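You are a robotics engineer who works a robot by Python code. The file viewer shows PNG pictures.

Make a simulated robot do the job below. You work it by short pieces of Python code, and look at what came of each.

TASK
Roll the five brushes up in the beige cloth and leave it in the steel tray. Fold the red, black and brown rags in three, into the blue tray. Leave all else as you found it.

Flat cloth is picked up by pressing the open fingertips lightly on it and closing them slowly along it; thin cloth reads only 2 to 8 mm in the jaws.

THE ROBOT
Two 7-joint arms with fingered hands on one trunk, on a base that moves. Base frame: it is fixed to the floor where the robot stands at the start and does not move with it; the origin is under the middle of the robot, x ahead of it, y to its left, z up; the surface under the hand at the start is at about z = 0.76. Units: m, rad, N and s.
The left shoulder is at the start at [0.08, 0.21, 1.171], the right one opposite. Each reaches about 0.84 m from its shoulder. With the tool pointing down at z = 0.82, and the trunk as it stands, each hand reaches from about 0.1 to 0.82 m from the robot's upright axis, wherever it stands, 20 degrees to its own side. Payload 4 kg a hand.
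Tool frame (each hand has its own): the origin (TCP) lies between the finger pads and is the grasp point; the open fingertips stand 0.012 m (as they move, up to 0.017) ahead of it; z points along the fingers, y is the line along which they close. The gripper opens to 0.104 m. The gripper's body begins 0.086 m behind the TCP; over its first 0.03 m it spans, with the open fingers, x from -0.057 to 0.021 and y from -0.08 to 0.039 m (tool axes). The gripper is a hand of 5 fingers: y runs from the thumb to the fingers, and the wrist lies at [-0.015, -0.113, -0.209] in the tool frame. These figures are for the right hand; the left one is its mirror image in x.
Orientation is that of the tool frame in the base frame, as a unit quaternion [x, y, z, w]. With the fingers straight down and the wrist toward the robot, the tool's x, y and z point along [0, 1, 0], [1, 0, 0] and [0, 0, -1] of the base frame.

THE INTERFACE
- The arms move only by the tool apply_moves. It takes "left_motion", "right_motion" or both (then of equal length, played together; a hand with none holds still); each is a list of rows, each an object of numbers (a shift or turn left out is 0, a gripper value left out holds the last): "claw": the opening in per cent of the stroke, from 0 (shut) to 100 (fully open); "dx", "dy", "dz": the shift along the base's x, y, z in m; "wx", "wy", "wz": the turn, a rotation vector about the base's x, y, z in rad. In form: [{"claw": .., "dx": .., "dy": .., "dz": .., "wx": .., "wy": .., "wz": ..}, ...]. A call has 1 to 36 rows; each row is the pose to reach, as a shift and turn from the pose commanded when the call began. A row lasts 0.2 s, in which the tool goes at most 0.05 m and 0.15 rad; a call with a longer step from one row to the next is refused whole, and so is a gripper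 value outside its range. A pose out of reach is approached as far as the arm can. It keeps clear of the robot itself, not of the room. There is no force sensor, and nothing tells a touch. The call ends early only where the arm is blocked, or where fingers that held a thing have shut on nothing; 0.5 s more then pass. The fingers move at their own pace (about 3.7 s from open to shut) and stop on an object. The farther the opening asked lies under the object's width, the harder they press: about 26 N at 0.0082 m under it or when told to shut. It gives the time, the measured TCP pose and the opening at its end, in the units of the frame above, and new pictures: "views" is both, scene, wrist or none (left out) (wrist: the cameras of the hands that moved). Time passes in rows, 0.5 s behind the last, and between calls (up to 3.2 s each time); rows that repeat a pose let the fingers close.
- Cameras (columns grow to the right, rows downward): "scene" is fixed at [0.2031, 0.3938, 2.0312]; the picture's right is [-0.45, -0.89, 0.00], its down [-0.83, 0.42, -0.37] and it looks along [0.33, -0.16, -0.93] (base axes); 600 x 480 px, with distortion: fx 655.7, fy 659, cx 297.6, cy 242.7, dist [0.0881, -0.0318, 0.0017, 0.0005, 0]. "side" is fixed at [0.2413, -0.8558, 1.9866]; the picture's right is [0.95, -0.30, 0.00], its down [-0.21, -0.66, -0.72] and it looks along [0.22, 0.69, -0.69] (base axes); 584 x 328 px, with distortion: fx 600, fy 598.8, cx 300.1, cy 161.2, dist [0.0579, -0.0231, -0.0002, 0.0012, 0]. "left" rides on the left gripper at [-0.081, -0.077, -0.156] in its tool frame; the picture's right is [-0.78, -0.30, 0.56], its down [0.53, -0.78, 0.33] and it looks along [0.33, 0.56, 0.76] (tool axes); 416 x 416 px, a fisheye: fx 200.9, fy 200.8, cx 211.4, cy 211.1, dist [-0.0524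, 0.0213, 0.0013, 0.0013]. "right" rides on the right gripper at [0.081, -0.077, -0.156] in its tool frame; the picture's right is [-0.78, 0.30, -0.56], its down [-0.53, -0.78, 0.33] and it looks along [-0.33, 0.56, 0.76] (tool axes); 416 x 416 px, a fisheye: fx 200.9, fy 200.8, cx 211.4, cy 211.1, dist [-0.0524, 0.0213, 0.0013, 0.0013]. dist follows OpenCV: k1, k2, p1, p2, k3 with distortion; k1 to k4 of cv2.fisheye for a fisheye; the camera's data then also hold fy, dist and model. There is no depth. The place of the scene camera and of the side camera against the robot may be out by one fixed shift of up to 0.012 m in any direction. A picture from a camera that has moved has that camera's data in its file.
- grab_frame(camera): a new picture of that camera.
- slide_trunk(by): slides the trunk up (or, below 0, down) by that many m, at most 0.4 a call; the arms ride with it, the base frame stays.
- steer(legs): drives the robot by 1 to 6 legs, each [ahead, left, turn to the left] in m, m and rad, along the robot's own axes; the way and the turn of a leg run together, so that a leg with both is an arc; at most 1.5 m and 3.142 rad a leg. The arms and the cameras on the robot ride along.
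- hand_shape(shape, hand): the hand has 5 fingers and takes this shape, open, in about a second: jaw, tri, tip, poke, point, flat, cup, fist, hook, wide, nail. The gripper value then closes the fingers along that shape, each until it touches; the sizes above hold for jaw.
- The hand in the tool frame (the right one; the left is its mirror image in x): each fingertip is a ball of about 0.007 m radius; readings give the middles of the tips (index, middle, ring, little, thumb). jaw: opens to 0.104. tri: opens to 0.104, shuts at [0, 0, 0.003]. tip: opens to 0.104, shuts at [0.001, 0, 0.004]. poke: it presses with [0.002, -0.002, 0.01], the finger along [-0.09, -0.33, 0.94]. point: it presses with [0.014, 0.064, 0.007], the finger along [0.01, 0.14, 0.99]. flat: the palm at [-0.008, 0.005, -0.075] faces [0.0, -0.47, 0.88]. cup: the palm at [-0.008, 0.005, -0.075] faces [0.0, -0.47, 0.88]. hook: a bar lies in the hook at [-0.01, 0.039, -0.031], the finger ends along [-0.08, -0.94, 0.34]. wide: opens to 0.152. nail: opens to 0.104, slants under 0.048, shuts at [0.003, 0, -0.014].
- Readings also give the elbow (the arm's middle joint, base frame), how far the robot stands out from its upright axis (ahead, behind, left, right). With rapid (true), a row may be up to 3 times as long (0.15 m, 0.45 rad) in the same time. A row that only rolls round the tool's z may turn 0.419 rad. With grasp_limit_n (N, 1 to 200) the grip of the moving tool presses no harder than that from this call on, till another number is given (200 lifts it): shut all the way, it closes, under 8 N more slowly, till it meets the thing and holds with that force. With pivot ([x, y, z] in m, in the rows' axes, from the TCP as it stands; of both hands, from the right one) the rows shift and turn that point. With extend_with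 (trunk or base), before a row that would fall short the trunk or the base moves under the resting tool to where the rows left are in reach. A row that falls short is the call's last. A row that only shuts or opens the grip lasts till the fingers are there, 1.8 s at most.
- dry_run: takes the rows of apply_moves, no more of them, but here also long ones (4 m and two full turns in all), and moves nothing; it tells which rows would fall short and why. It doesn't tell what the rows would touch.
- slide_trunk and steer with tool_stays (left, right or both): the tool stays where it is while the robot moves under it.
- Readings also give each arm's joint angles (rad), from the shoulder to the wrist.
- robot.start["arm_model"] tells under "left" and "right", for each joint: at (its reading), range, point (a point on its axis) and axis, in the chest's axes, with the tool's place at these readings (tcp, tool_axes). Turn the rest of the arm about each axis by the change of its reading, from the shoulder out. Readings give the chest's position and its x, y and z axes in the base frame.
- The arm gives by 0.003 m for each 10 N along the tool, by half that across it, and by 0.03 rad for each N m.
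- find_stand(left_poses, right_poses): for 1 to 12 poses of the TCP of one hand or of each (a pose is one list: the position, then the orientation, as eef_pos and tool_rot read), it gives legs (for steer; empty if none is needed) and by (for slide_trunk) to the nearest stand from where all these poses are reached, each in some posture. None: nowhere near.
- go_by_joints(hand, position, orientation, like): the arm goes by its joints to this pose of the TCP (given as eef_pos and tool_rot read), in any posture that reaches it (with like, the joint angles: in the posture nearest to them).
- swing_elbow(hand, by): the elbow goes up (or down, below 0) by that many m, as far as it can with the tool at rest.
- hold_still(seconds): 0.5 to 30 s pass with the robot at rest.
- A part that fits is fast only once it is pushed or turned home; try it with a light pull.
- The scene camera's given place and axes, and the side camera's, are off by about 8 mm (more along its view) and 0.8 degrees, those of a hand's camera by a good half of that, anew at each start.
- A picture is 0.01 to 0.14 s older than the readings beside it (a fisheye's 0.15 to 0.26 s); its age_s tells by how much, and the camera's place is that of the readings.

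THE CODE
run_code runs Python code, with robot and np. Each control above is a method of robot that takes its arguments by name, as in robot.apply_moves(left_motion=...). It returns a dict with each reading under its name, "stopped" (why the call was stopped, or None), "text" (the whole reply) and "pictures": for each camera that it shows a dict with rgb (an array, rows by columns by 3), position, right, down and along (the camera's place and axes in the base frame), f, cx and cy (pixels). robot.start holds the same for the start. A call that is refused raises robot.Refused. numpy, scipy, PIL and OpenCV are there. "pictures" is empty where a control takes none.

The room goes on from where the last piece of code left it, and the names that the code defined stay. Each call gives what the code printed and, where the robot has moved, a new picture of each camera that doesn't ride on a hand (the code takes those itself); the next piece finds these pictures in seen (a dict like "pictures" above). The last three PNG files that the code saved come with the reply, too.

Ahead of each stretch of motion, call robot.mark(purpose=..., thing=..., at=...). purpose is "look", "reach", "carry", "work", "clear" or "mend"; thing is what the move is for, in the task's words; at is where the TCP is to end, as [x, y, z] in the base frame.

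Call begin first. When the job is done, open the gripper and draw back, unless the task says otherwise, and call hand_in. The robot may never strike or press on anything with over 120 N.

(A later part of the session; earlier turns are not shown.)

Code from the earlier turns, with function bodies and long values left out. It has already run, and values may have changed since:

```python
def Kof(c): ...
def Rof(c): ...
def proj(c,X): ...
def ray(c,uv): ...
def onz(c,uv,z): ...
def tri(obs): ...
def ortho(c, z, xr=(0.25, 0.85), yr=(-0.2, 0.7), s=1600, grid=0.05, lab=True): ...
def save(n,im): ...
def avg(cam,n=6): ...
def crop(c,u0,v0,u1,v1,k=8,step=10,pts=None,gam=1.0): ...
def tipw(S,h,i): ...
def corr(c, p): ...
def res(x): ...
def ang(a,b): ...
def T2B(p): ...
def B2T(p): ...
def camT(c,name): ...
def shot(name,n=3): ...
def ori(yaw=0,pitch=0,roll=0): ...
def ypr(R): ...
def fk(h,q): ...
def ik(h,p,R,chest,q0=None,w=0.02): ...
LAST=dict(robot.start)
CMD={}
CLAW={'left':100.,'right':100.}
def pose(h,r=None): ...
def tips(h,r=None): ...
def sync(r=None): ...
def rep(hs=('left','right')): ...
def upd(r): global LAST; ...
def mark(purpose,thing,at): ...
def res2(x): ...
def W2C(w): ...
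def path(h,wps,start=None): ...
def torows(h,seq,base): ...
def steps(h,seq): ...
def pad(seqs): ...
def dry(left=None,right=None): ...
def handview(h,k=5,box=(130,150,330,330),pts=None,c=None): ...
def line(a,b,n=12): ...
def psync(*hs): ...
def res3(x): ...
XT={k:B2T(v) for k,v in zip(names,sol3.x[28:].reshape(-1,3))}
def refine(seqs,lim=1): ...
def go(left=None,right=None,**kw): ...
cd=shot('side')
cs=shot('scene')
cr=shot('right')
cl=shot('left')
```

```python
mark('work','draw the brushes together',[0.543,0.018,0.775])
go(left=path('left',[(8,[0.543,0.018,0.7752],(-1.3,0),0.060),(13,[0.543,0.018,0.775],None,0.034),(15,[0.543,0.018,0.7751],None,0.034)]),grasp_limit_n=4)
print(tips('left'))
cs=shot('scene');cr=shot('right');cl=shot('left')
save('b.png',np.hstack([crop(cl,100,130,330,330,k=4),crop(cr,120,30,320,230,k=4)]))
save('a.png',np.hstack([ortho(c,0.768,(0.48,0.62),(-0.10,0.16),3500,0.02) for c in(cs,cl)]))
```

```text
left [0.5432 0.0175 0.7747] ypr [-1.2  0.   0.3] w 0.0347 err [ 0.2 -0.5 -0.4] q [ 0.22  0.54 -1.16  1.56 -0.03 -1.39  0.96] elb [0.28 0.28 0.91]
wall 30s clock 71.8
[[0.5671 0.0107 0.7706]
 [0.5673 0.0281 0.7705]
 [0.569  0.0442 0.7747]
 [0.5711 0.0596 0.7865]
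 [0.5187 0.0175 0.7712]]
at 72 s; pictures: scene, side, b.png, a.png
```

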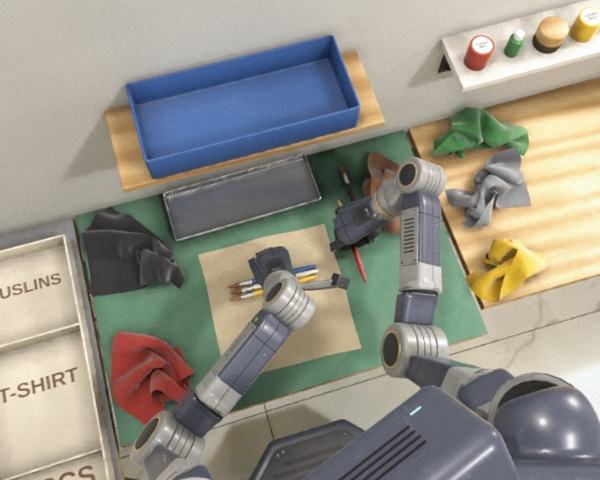

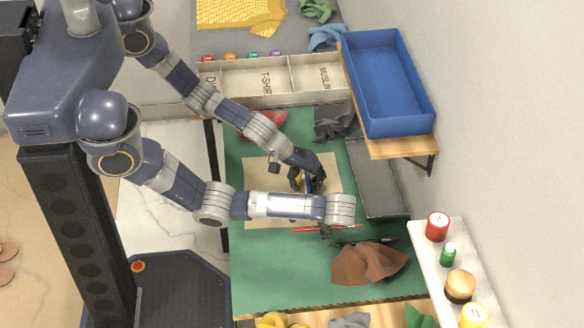

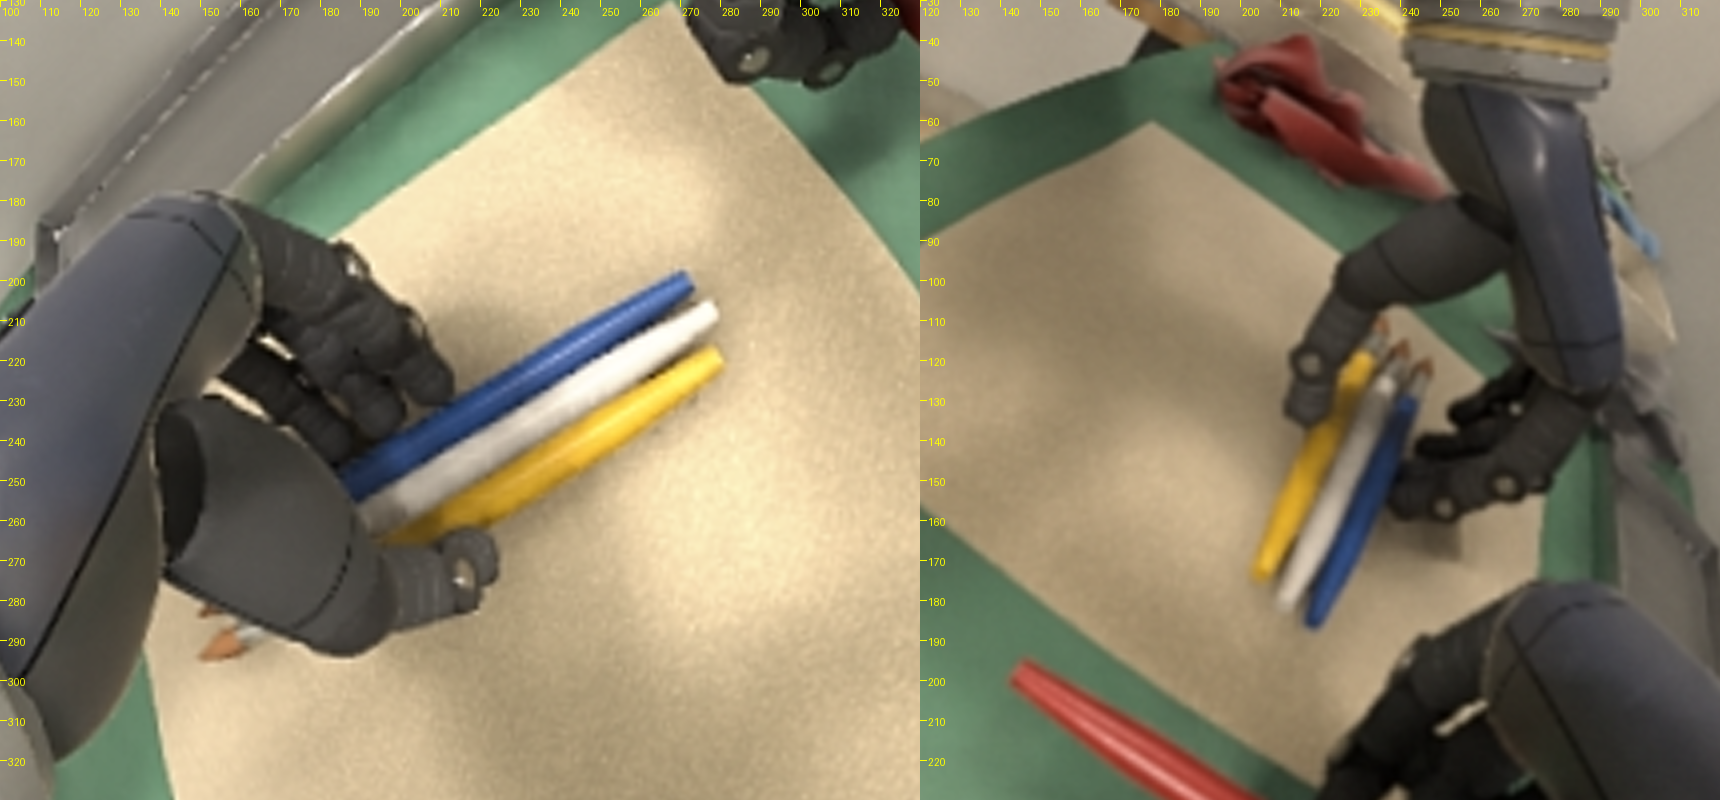

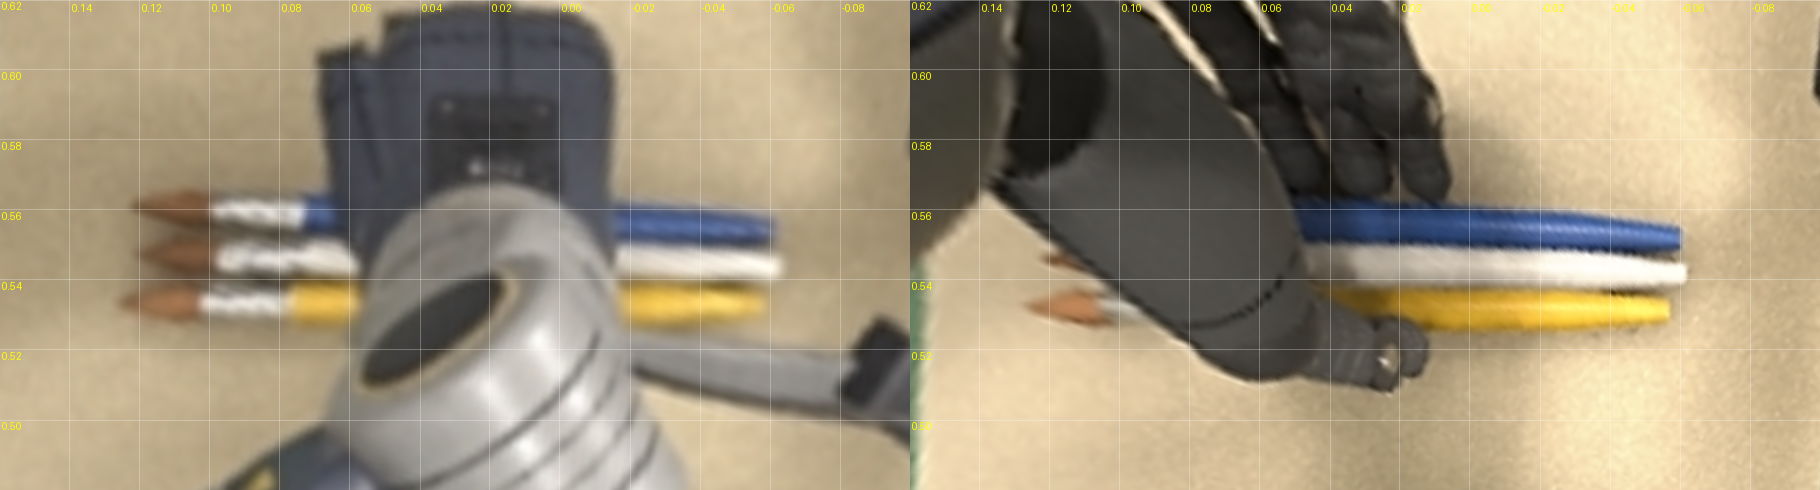

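```python
mark('carry','red brush',[0.551,0.045,0.768])
L=path('left',[(2,[0.543,0.018,0.7765],None,0.044),(5,[0.545,0.035,0.805],None,0.046),(15,[0.61,0.225,0.83],(-35,0),0.046)])
Rr=path('right',[(6,CMD['right'][0],None,None),(21,[0.550,0.042,0.785],(-1.5,0),None),(24,[0.551,0.045,0.7695],None,None)])
go(L,Rr,grasp_limit_n=5)
print(tips('right')[[0,4]])
cs=shot('scene');cr=shot('right');cl=shot('left')
save('b.png',np.hstack([crop(cl,200,100,400,300,k=4),crop(cr,100,130,300,330,k=4)]))
save('a.png',np.hstack([ortho(cs,z,(0.48,0.62),(-0.10,0.16),3500,0.02) for z in(0.772,0.784)]))
```

```text
left [0.6104 0.2247 0.8299] ypr [-34.8   0.2  -0.3] w 0.0453 err [ 0.4 -0.3 -0.1] q [ 0.85  0.75 -1.06  1.48  0.87 -1.23 -0.33] elb [0.25 0.39 0.94]
right [0.5509 0.0457 0.7693] ypr [-1.7  0.2 -0. ] w 0.0074 err [-0.1  0.7 -0.2] q [-1.11  0.44  0.65  1.46 -0.55 -1.23  0.48] elb [ 0.17 -0.08  0.89]
wall 12s clock 78.7
[[0.5607 0.049  0.7825]
 [0.5381 0.0476 0.7844]]
at 79 s; pictures: scene, side, b.png, a.png
```

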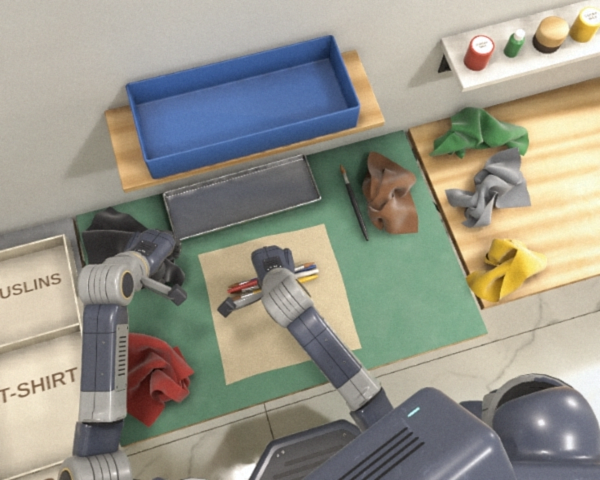

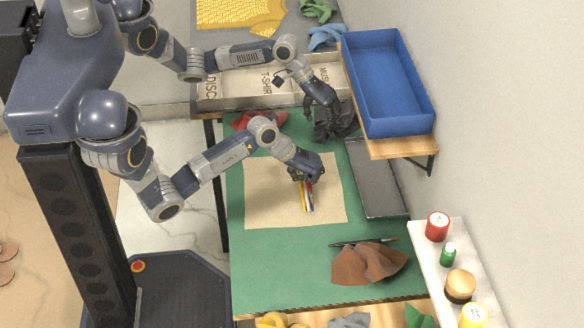

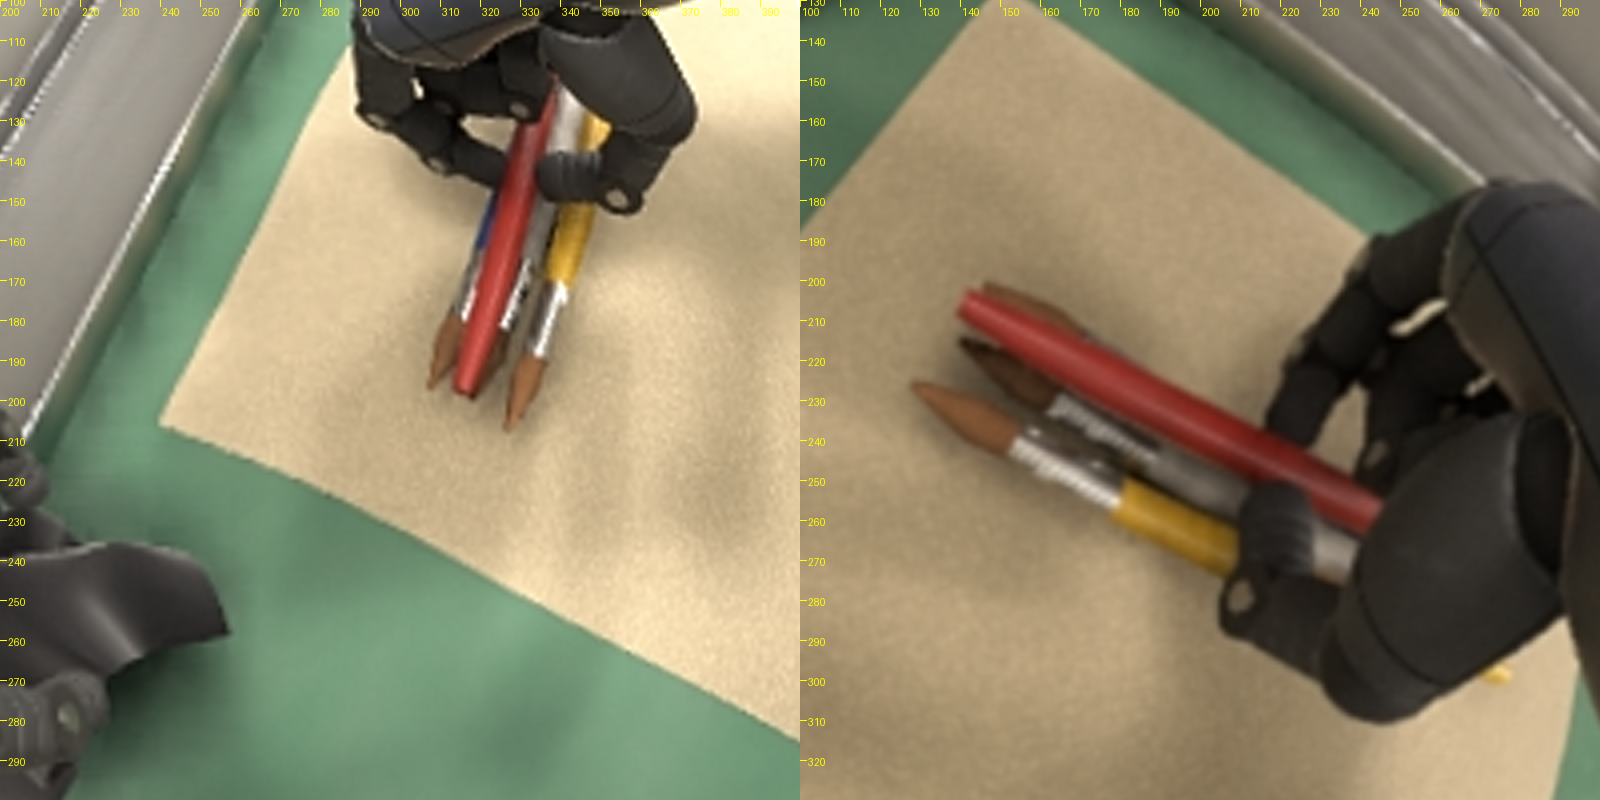

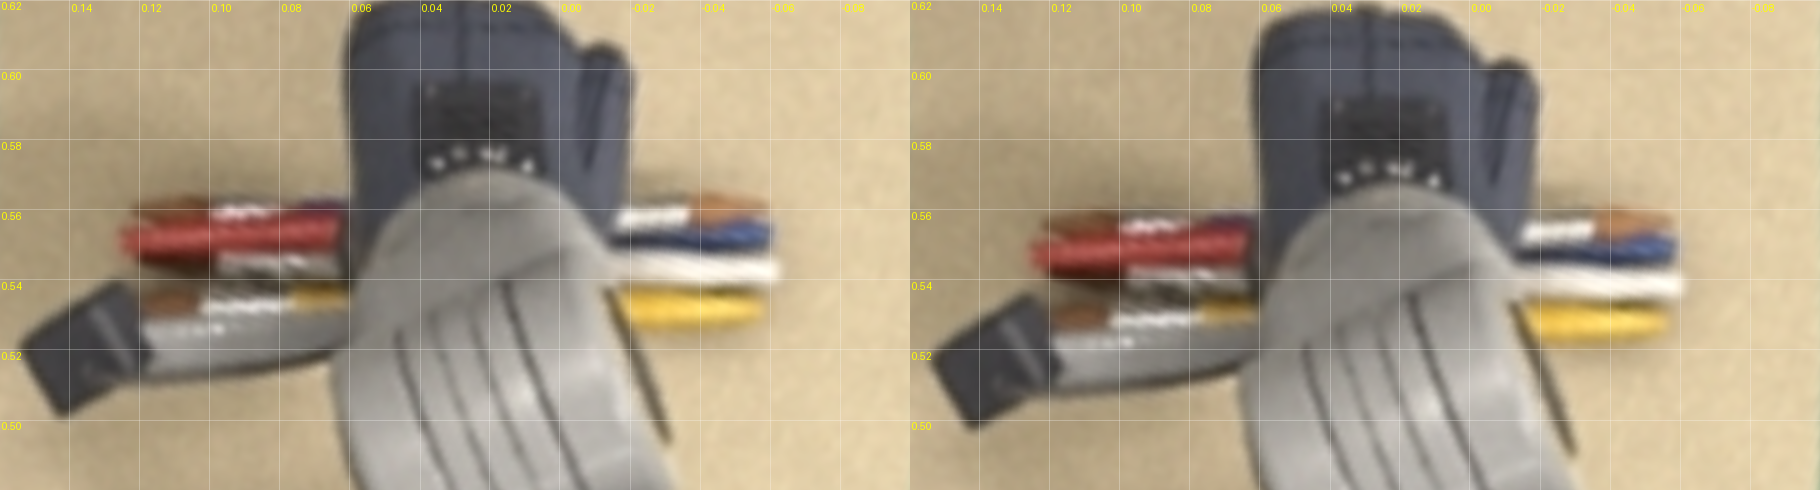

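```python
mark('carry','red brush',[0.552,0.045,0.7675])
go(right=path('right',[(3,[0.552,0.045,0.7675],(-6.2,0),None),(4,None,None,0.016),(7,[0.552,0.043,0.79],None,0.018)]))
mark('reach','black brush',[0.6575,-0.182,0.775])
Rr=path('right',[(9,[0.60,-0.09,0.795],(45,0),None),(18,[0.657,-0.1815,0.772],(90,0),0.018)])
dry(right=Rr);go(right=Rr)
print(tips('right')[[0,4]])
cs=shot('scene');cr=shot('right');cl=shot('left')
save('b.png',np.hstack([crop(cl,220,80,400,260,k=4),crop(cr,100,150,300,330,k=4,pts=proj(cr,np.vstack([tips('right'),line(XT['bkE'],XT['bkT'])])))]))
save('a.png',np.hstack([ortho(cs,z,(0.48,0.62),(-0.10,0.16),3500,0.02) for z in(0.768,0.779)]))
```

```text
right [0.5517 0.0437 0.7903] ypr [-6.3  0.1 -0.2] w 0.0170 err [-0.3  0.7  0.3] q [-1.11  0.48  0.64  1.48 -0.62 -1.31  0.53] elb [ 0.18 -0.07  0.9 ]
wall 6s clock 81.2
{'right': array([0.021, 0.132])} 18
every row is in reach
right fingertips at the last pose, as now bent (base frame): [[0.668, 0.017, 0.785], [0.675, -0.004, 0.82], [0.691, -0.01, 0.828], [0.703, -0.013, 0.834], [0.663, -0.015, 0.787]]
right [ 0.6567 -0.1815  0.7717] ypr [89.8  0.1  0.1] w 0.0170 err [-0.3 -0.  -0.3] q [ 0.09  1.05  0.48  0.42  0.2  -1.63 -1.88] elb [ 0.38 -0.2   1.01]
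wall 6s clock 85.3
[[ 0.6541 -0.1651  0.785 ]
 [ 0.6549 -0.1988  0.787 ]]
at 85 s; pictures: scene, side, b.png, a.png
```

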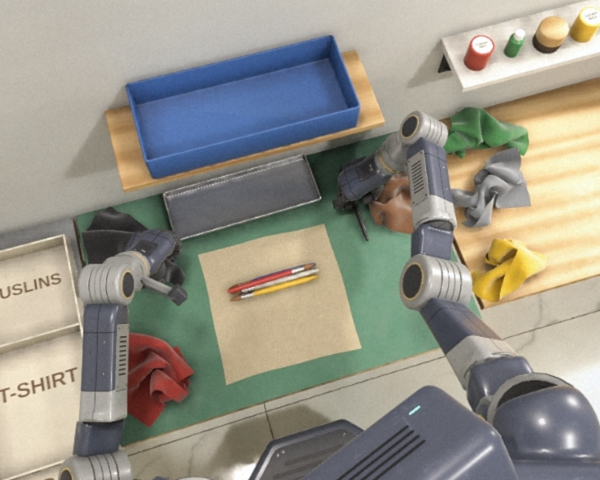

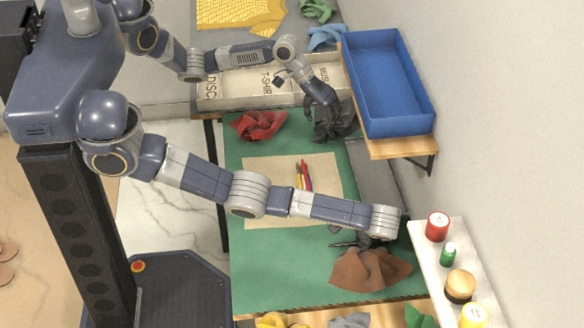

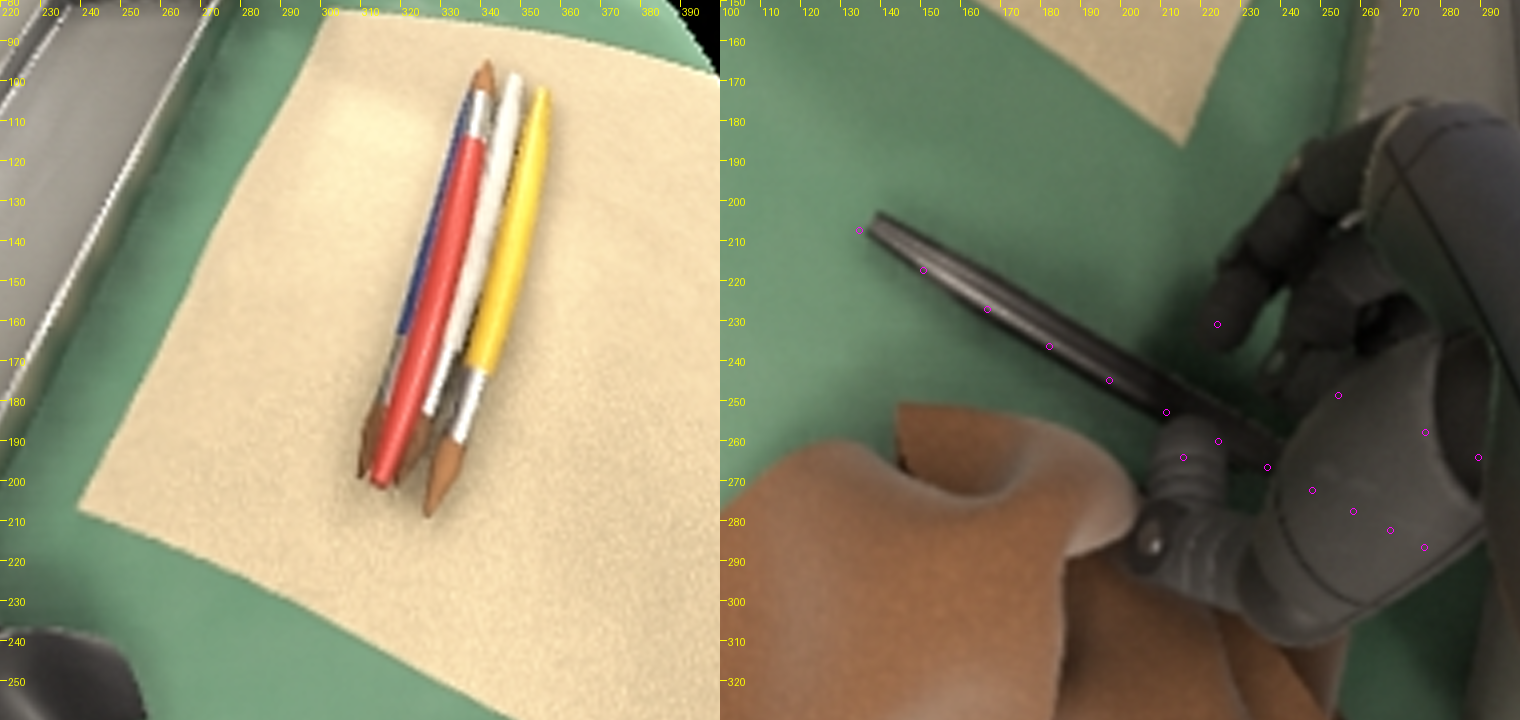

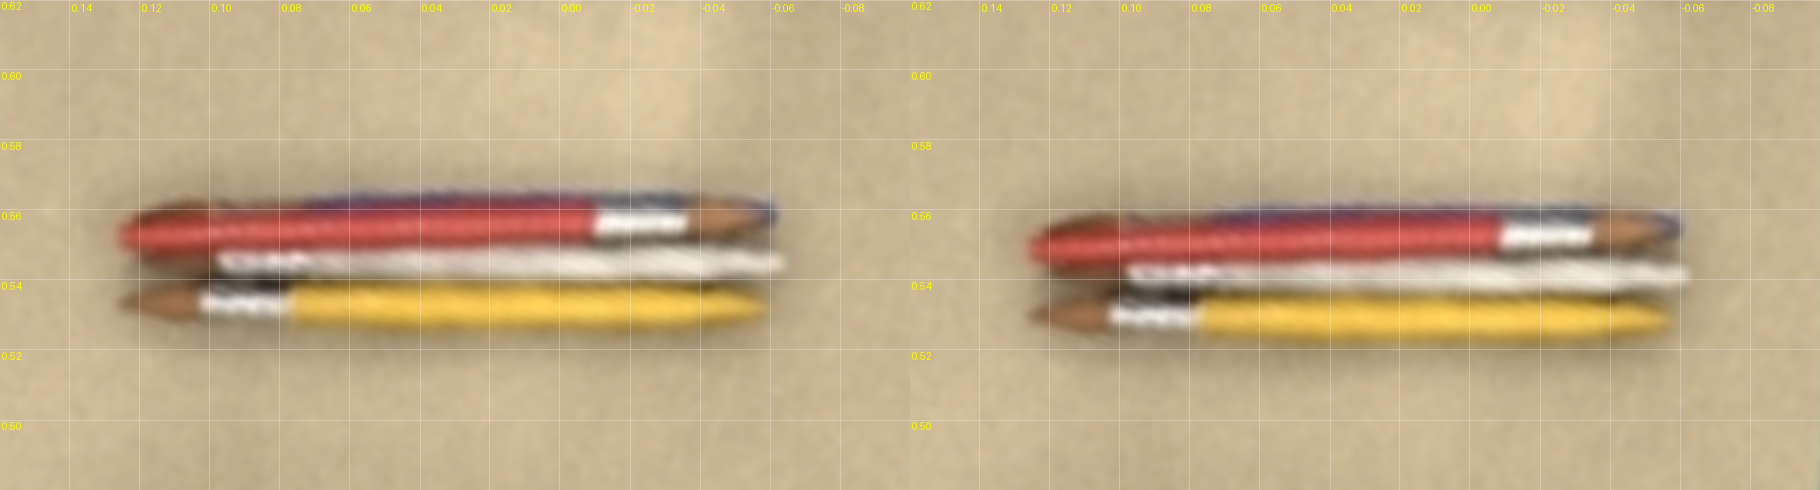

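```python
mark('reach','black brush',[0.6585,-0.181,0.751])
go(right=path('right',[(4,[0.6585,-0.181,0.7515],None,0.018),(5,[0.6585,-0.181,0.751],None,0.018),(6,None,None,0.0)]),grasp_limit_n=5)
print(tips('right')[[0,4]])
if 0.005<LAST['right_grip_width']<0.014:
    mark('carry','black brush',[0.539,0.045,0.782])
    go(right=path('right',[(5,[0.6585,-0.179,0.779],None,None),(14,[0.595,-0.075,0.795],(45,0),None),(24,[0.539,0.045,0.784],(-1,0),None)]))
print(tips('right')[[0,4]])
cs=shot('scene');cr=shot('right');cl=shot('left')
save('b.png',np.hstack([crop(cl,240,80,400,240,k=5),crop(cr,110,150,270,310,k=5)]))
save('a.png',np.hstack([ortho(cs,z,(0.48,0.62),(-0.10,0.16),3500,0.02) for z in(0.772,0.7985)]))
```

```text
right [ 0.6595 -0.1799  0.7524] ypr [89.8  0.   0. ] w 0.0093 err [1.  1.1 1.4] q [ 0.12  1.08  0.48  0.29  0.2  -1.54 -1.91] elb [ 0.39 -0.21  1.01]
wall 8s clock 87.6
[[ 0.6557 -0.1704  0.7672]
 [ 0.6572 -0.1926  0.7667]]
right [0.539  0.0461 0.7841] ypr [-0.9 -0.2 -0.1] w 0.0074 err [0.  1.1 0.1] q [-1.14  0.42  0.65  1.53 -0.55 -1.28  0.46] elb [ 0.17 -0.09  0.89]
wall 10s clock 92.9
[[0.5486 0.049  0.7978]
 [0.5263 0.0486 0.7984]]
at 93 s; pictures: scene, side, b.png, a.png
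```

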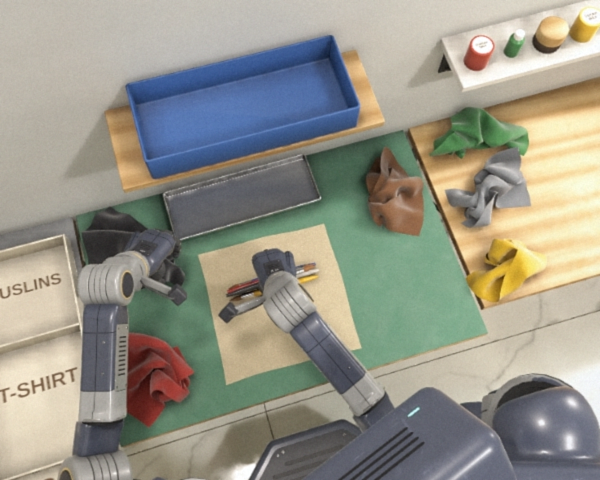

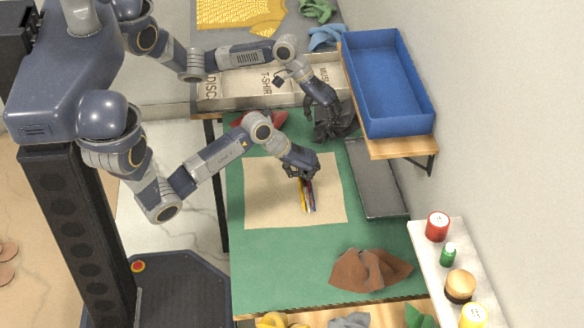

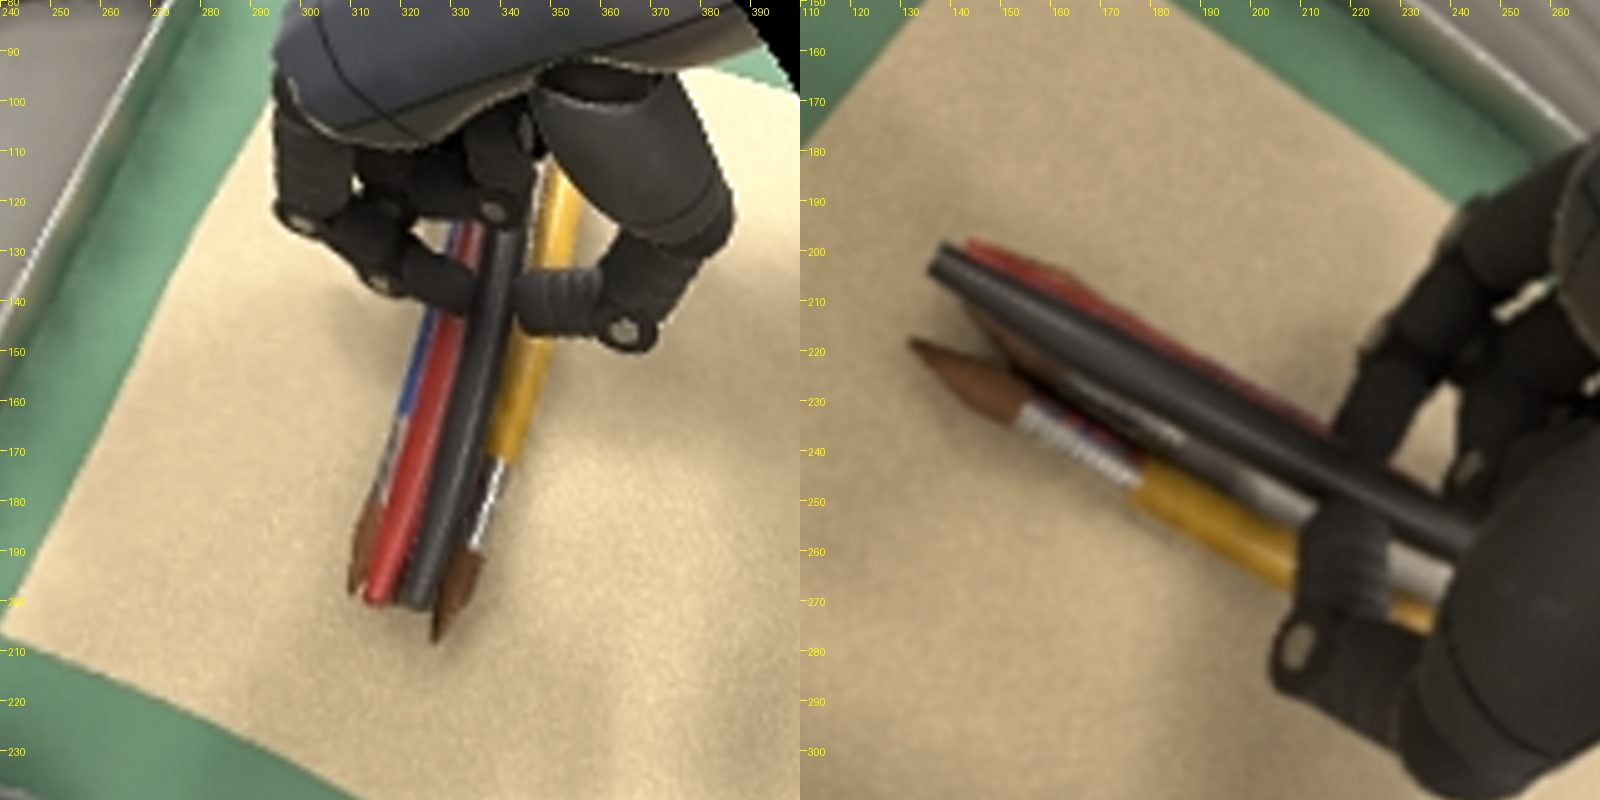

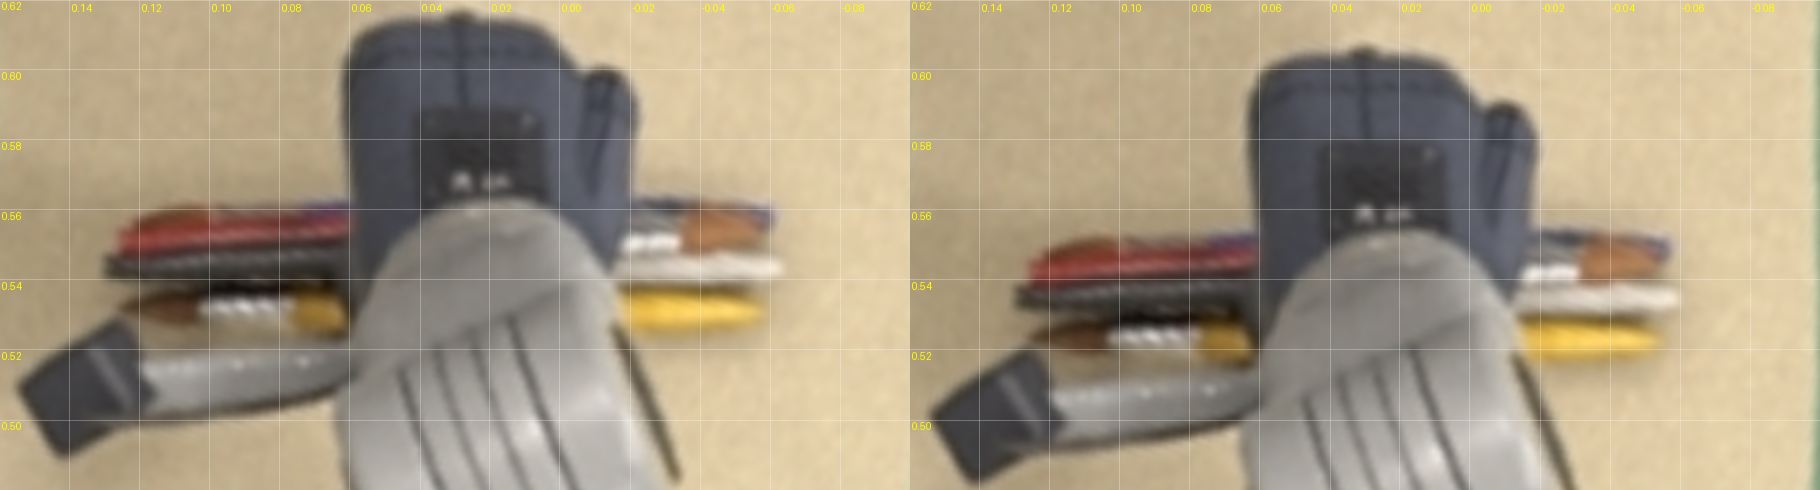

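```python
mark('carry','black brush',[0.5445,0.044,0.776])
go(right=path('right',[(6,[0.5442,0.044,0.7762],(-3.7,-25),None),(7,None,None,0.016),(10,[0.535,0.04,0.80],None,0.018)]))
cs=shot('scene');cr=shot('right');cl=shot('left')
save('b.png',np.hstack([crop(cl,240,80,400,240,k=5),crop(cr,110,170,270,330,k=5)]))
```

```text
right [0.5343 0.0406 0.7995] ypr [ -3.7 -24.8   0.2] w 0.0189 err [-0.7  0.6 -0.5] q [-1.31  0.13  0.54  1.64 -0.92 -1.03  1.  ] elb [ 0.13 -0.16  0.87]
wall 8s clock 95.9
at 96 s; pictures: scene, side, b.png
```

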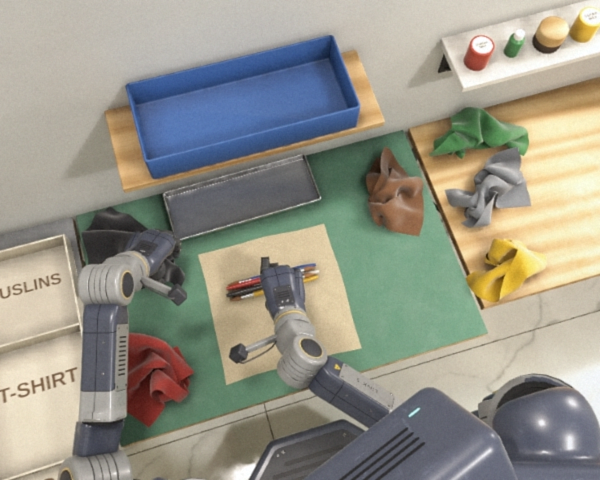

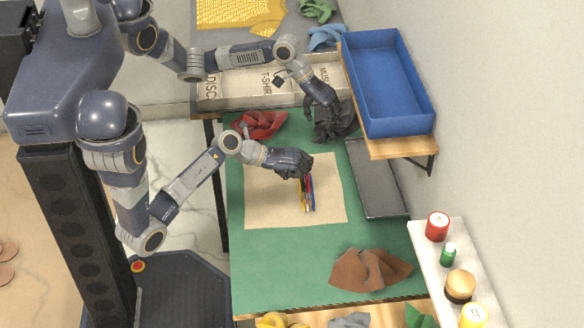

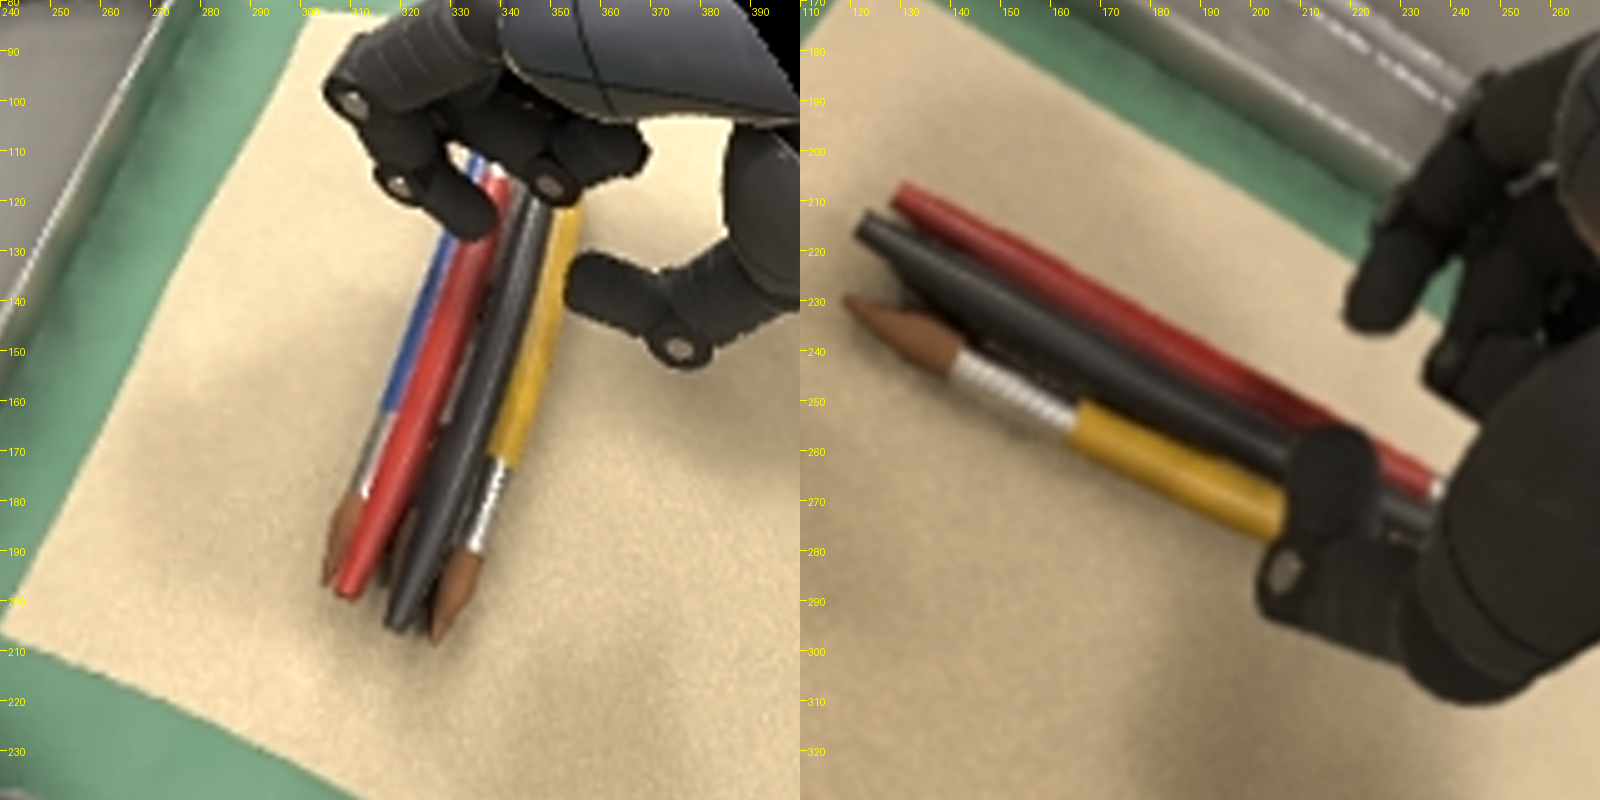

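```python
mark('reach','beige cloth, far edge',[0.616,-0.075,0.80])
go(path('left',[(10,[0.621,0.142,0.80],(-9,0),0.032)]),path('right',[(3,[0.54,0.03,0.812],None,None),(10,[0.612,-0.075,0.80],(6,0),0.06)]),grasp_limit_n=30)
upd(robot.hand_shape(shape='jaw',hand='right'));psync('right');CLAW['right']=100.
cs=shot('scene');cr=shot('right');cl=shot('left')
save('a.png',np.hstack([ortho(c,0.761,(0.35,0.70),(-0.14,0.2),1800,0.02) for c in(cs,cl,cr)]))
```

```text
left [0.6212 0.1419 0.8003] ypr [-9.   0.1  0.1] w 0.0322 err [ 0.2 -0.1  0.3] q [ 0.56  0.65 -1.08  1.51  0.31 -1.22  0.44] elb [0.27 0.34 0.92]
right [ 0.6115 -0.0744  0.8003] ypr [ 5.7 -0.2  0.2] w 0.0589 err [-0.5  0.6  0.3] q [-0.77  0.5   0.75  1.52 -0.26 -1.24 -0.13] elb [ 0.22 -0.09  0.9 ]
wall 3s clock 98.4
at 99 s; pictures: scene, side, a.png
```

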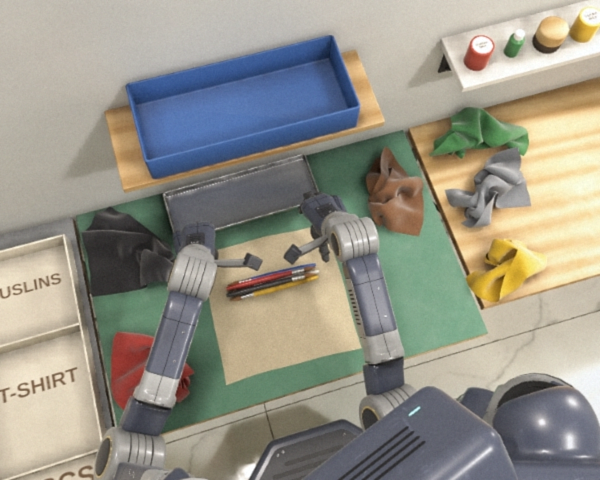

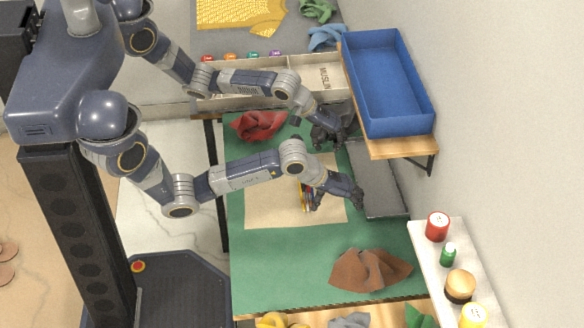

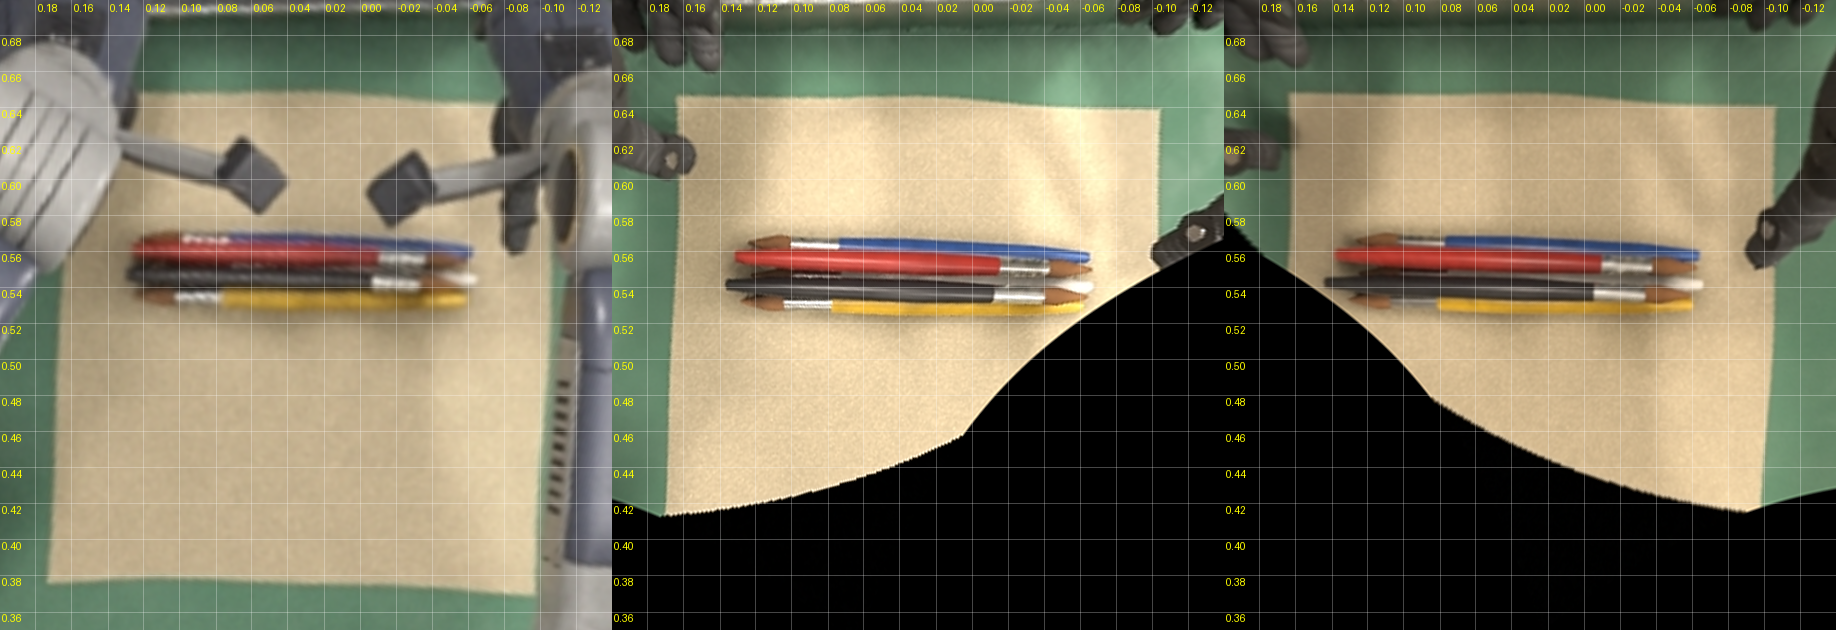

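```python
mark('reach','beige cloth, far edge',[0.616,-0.080,0.771])
L=path('left',[(11,[0.623,0.143,0.783],None,0.030),(15,[0.623,0.143,0.7702],None,0.030)])
Rr=path('right',[(11,[0.616,-0.080,0.783],None,0.036),(13,[0.616,-0.080,0.777],None,0.030),(15,[0.616,-0.080,0.7705],None,0.030)])
go(L,Rr,grasp_limit_n=15)
print(tips('left')[[0,1,4]],tips('right')[[0,1,4]])
def closeon(h,dig='thumb',n=7,dz=0.0,extra=2):
    # close to 0 while one digit stays where it is
    p,R=CMD[h];w=CLAW[h]*0.104/100;y=R.apply([0,1,0]);y[2]=0;y/=np.linalg.norm(y)
    s={'thumb':-1,'fingers':1,'mid':0}[dig];out=[]
    for i in range(1,n+1+extra):
        f=min(i/n,1);g=float(np.clip((i-0.5)/n,0,1))
        out.append((p+s*y*(w-0.003)/2*g+[0,0,dz*g+1e-4*(i%2)],R,W2C(w*(1-f))))
    return out
go(closeon('left'),closeon('right'))
print(tips('left')[[0,1,4]],tips('right')[[0,1,4]])
def both(box=(110,130,310,330),k=4,gam=1.0):
    global cl,cr
    cr=shot('right');cl=shot('left');b=box
    return np.hstack([crop(cl,422-b[2],b[1],422-b[0],b[3],k=k,step=20,gam=gam),crop(cr,*b,k=k,step=20,gam=gam)])
save('b.png',both((60,110,300,330)))
```

```text
left [0.6234 0.1425 0.7711] ypr [-9.1  0.1  0.1] w 0.0307 err [ 0.4 -0.5  0.9] q [ 0.58  0.62 -1.12  1.44  0.3  -1.12  0.44] elb [0.27 0.34 0.92]
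right [ 0.6162 -0.0794  0.7723] ypr [ 5.6 -0.3  0.2] w 0.0291 err [0.2 0.6 1.8] q [-0.75  0.47  0.75  1.45 -0.24 -1.15 -0.13] elb [ 0.21 -0.09  0.9 ]
wall 10s clock 103.3
[[0.6444 0.1326 0.7678]
 [0.6471 0.1498 0.7671]
 [0.6007 0.1455 0.7674]] [[ 0.6376 -0.0716  0.7687]
 [ 0.6398 -0.0888  0.7685]
 [ 0.594  -0.0813  0.769 ]]
left [0.61   0.1439 0.7718] ypr [-9.1  0.   0.2] w 0.0000 err [ 0.4 -1.2  1.5] q [ 0.62  0.58 -1.13  1.5   0.27 -1.14  0.42] elb [0.25 0.34 0.91]
right [ 0.6026 -0.0811  0.7727] ypr [ 5.6 -0.4  0.1] w 0.0000 err [-0.   0.3  2.1] q [-0.78  0.43  0.75  1.51 -0.22 -1.16 -0.11] elb [ 0.2  -0.1   0.89]
wall 26s clock 105.6
[[0.6135 0.1377 0.7658]
 [0.6141 0.1555 0.7662]
 [0.6056 0.1455 0.7677]] [[ 0.6069 -0.0745  0.7677]
 [ 0.6059 -0.0913  0.7678]
 [ 0.5976 -0.0814  0.7685]]
at 106 s; pictures: scene, side, b.png
```

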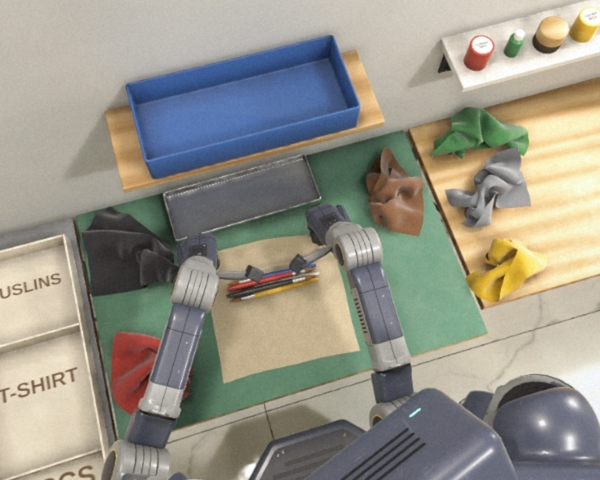

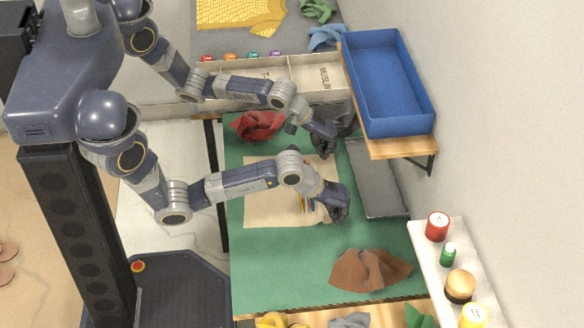

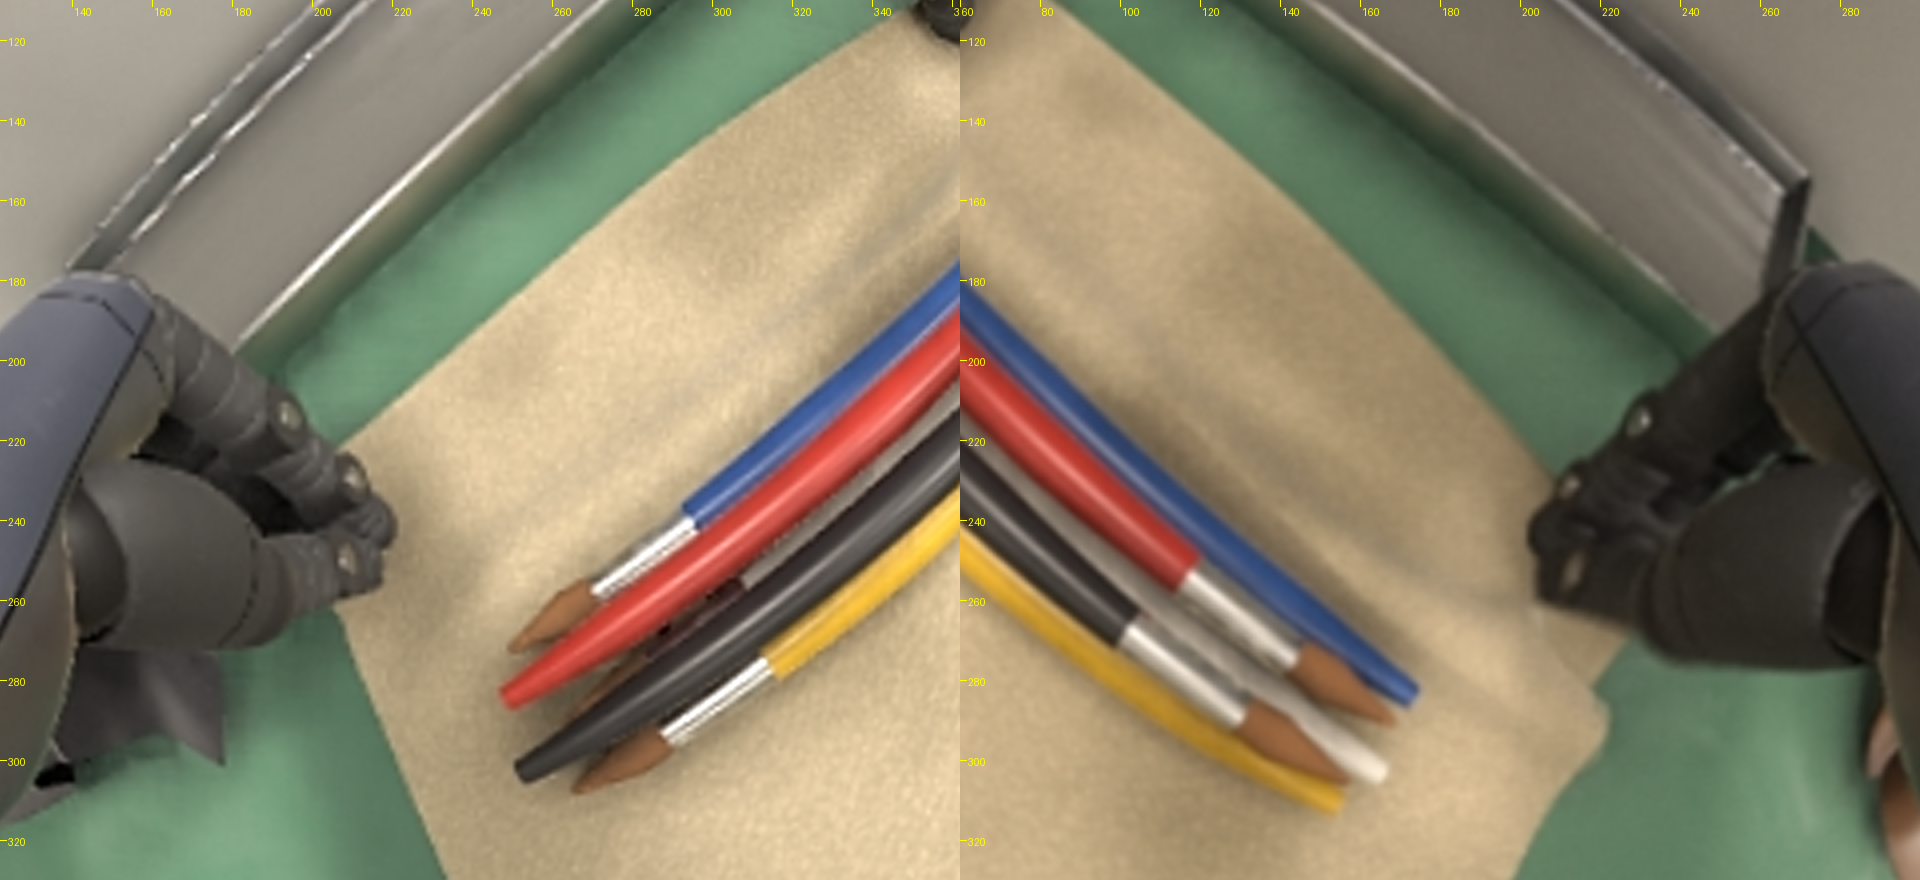

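```python
cs=shot('scene');cd=shot('side')
save('a.png',np.hstack([ortho(c,0.761,(0.35,0.70),(-0.14,0.2),1800,0.02) for c in(cs,cl,cr)]))
save('c.png',np.hstack([crop(cl,300,60,416,200,k=6),crop(cr,10,60,126,200,k=6)]))
print(LAST['left_fingertips'],LAST['right_fingertips'])
```

```text
[[-0.0056, 0.0044, 0.006], [0.012, 0.0022, 0.0056], [0.0264, -0.0019, 0.0013], [0.0436, 0.002, -0.0113], [0.0008, -0.0046, 0.0041]] [[0.0062, 0.0049, 0.005], [-0.0104, 0.0023, 0.0049], [-0.0262, -0.0013, 0.0004], [-0.0426, 0.0006, -0.0125], [0.0002, -0.005, 0.0042]]
at 106 s; pictures: a.png, c.png
```

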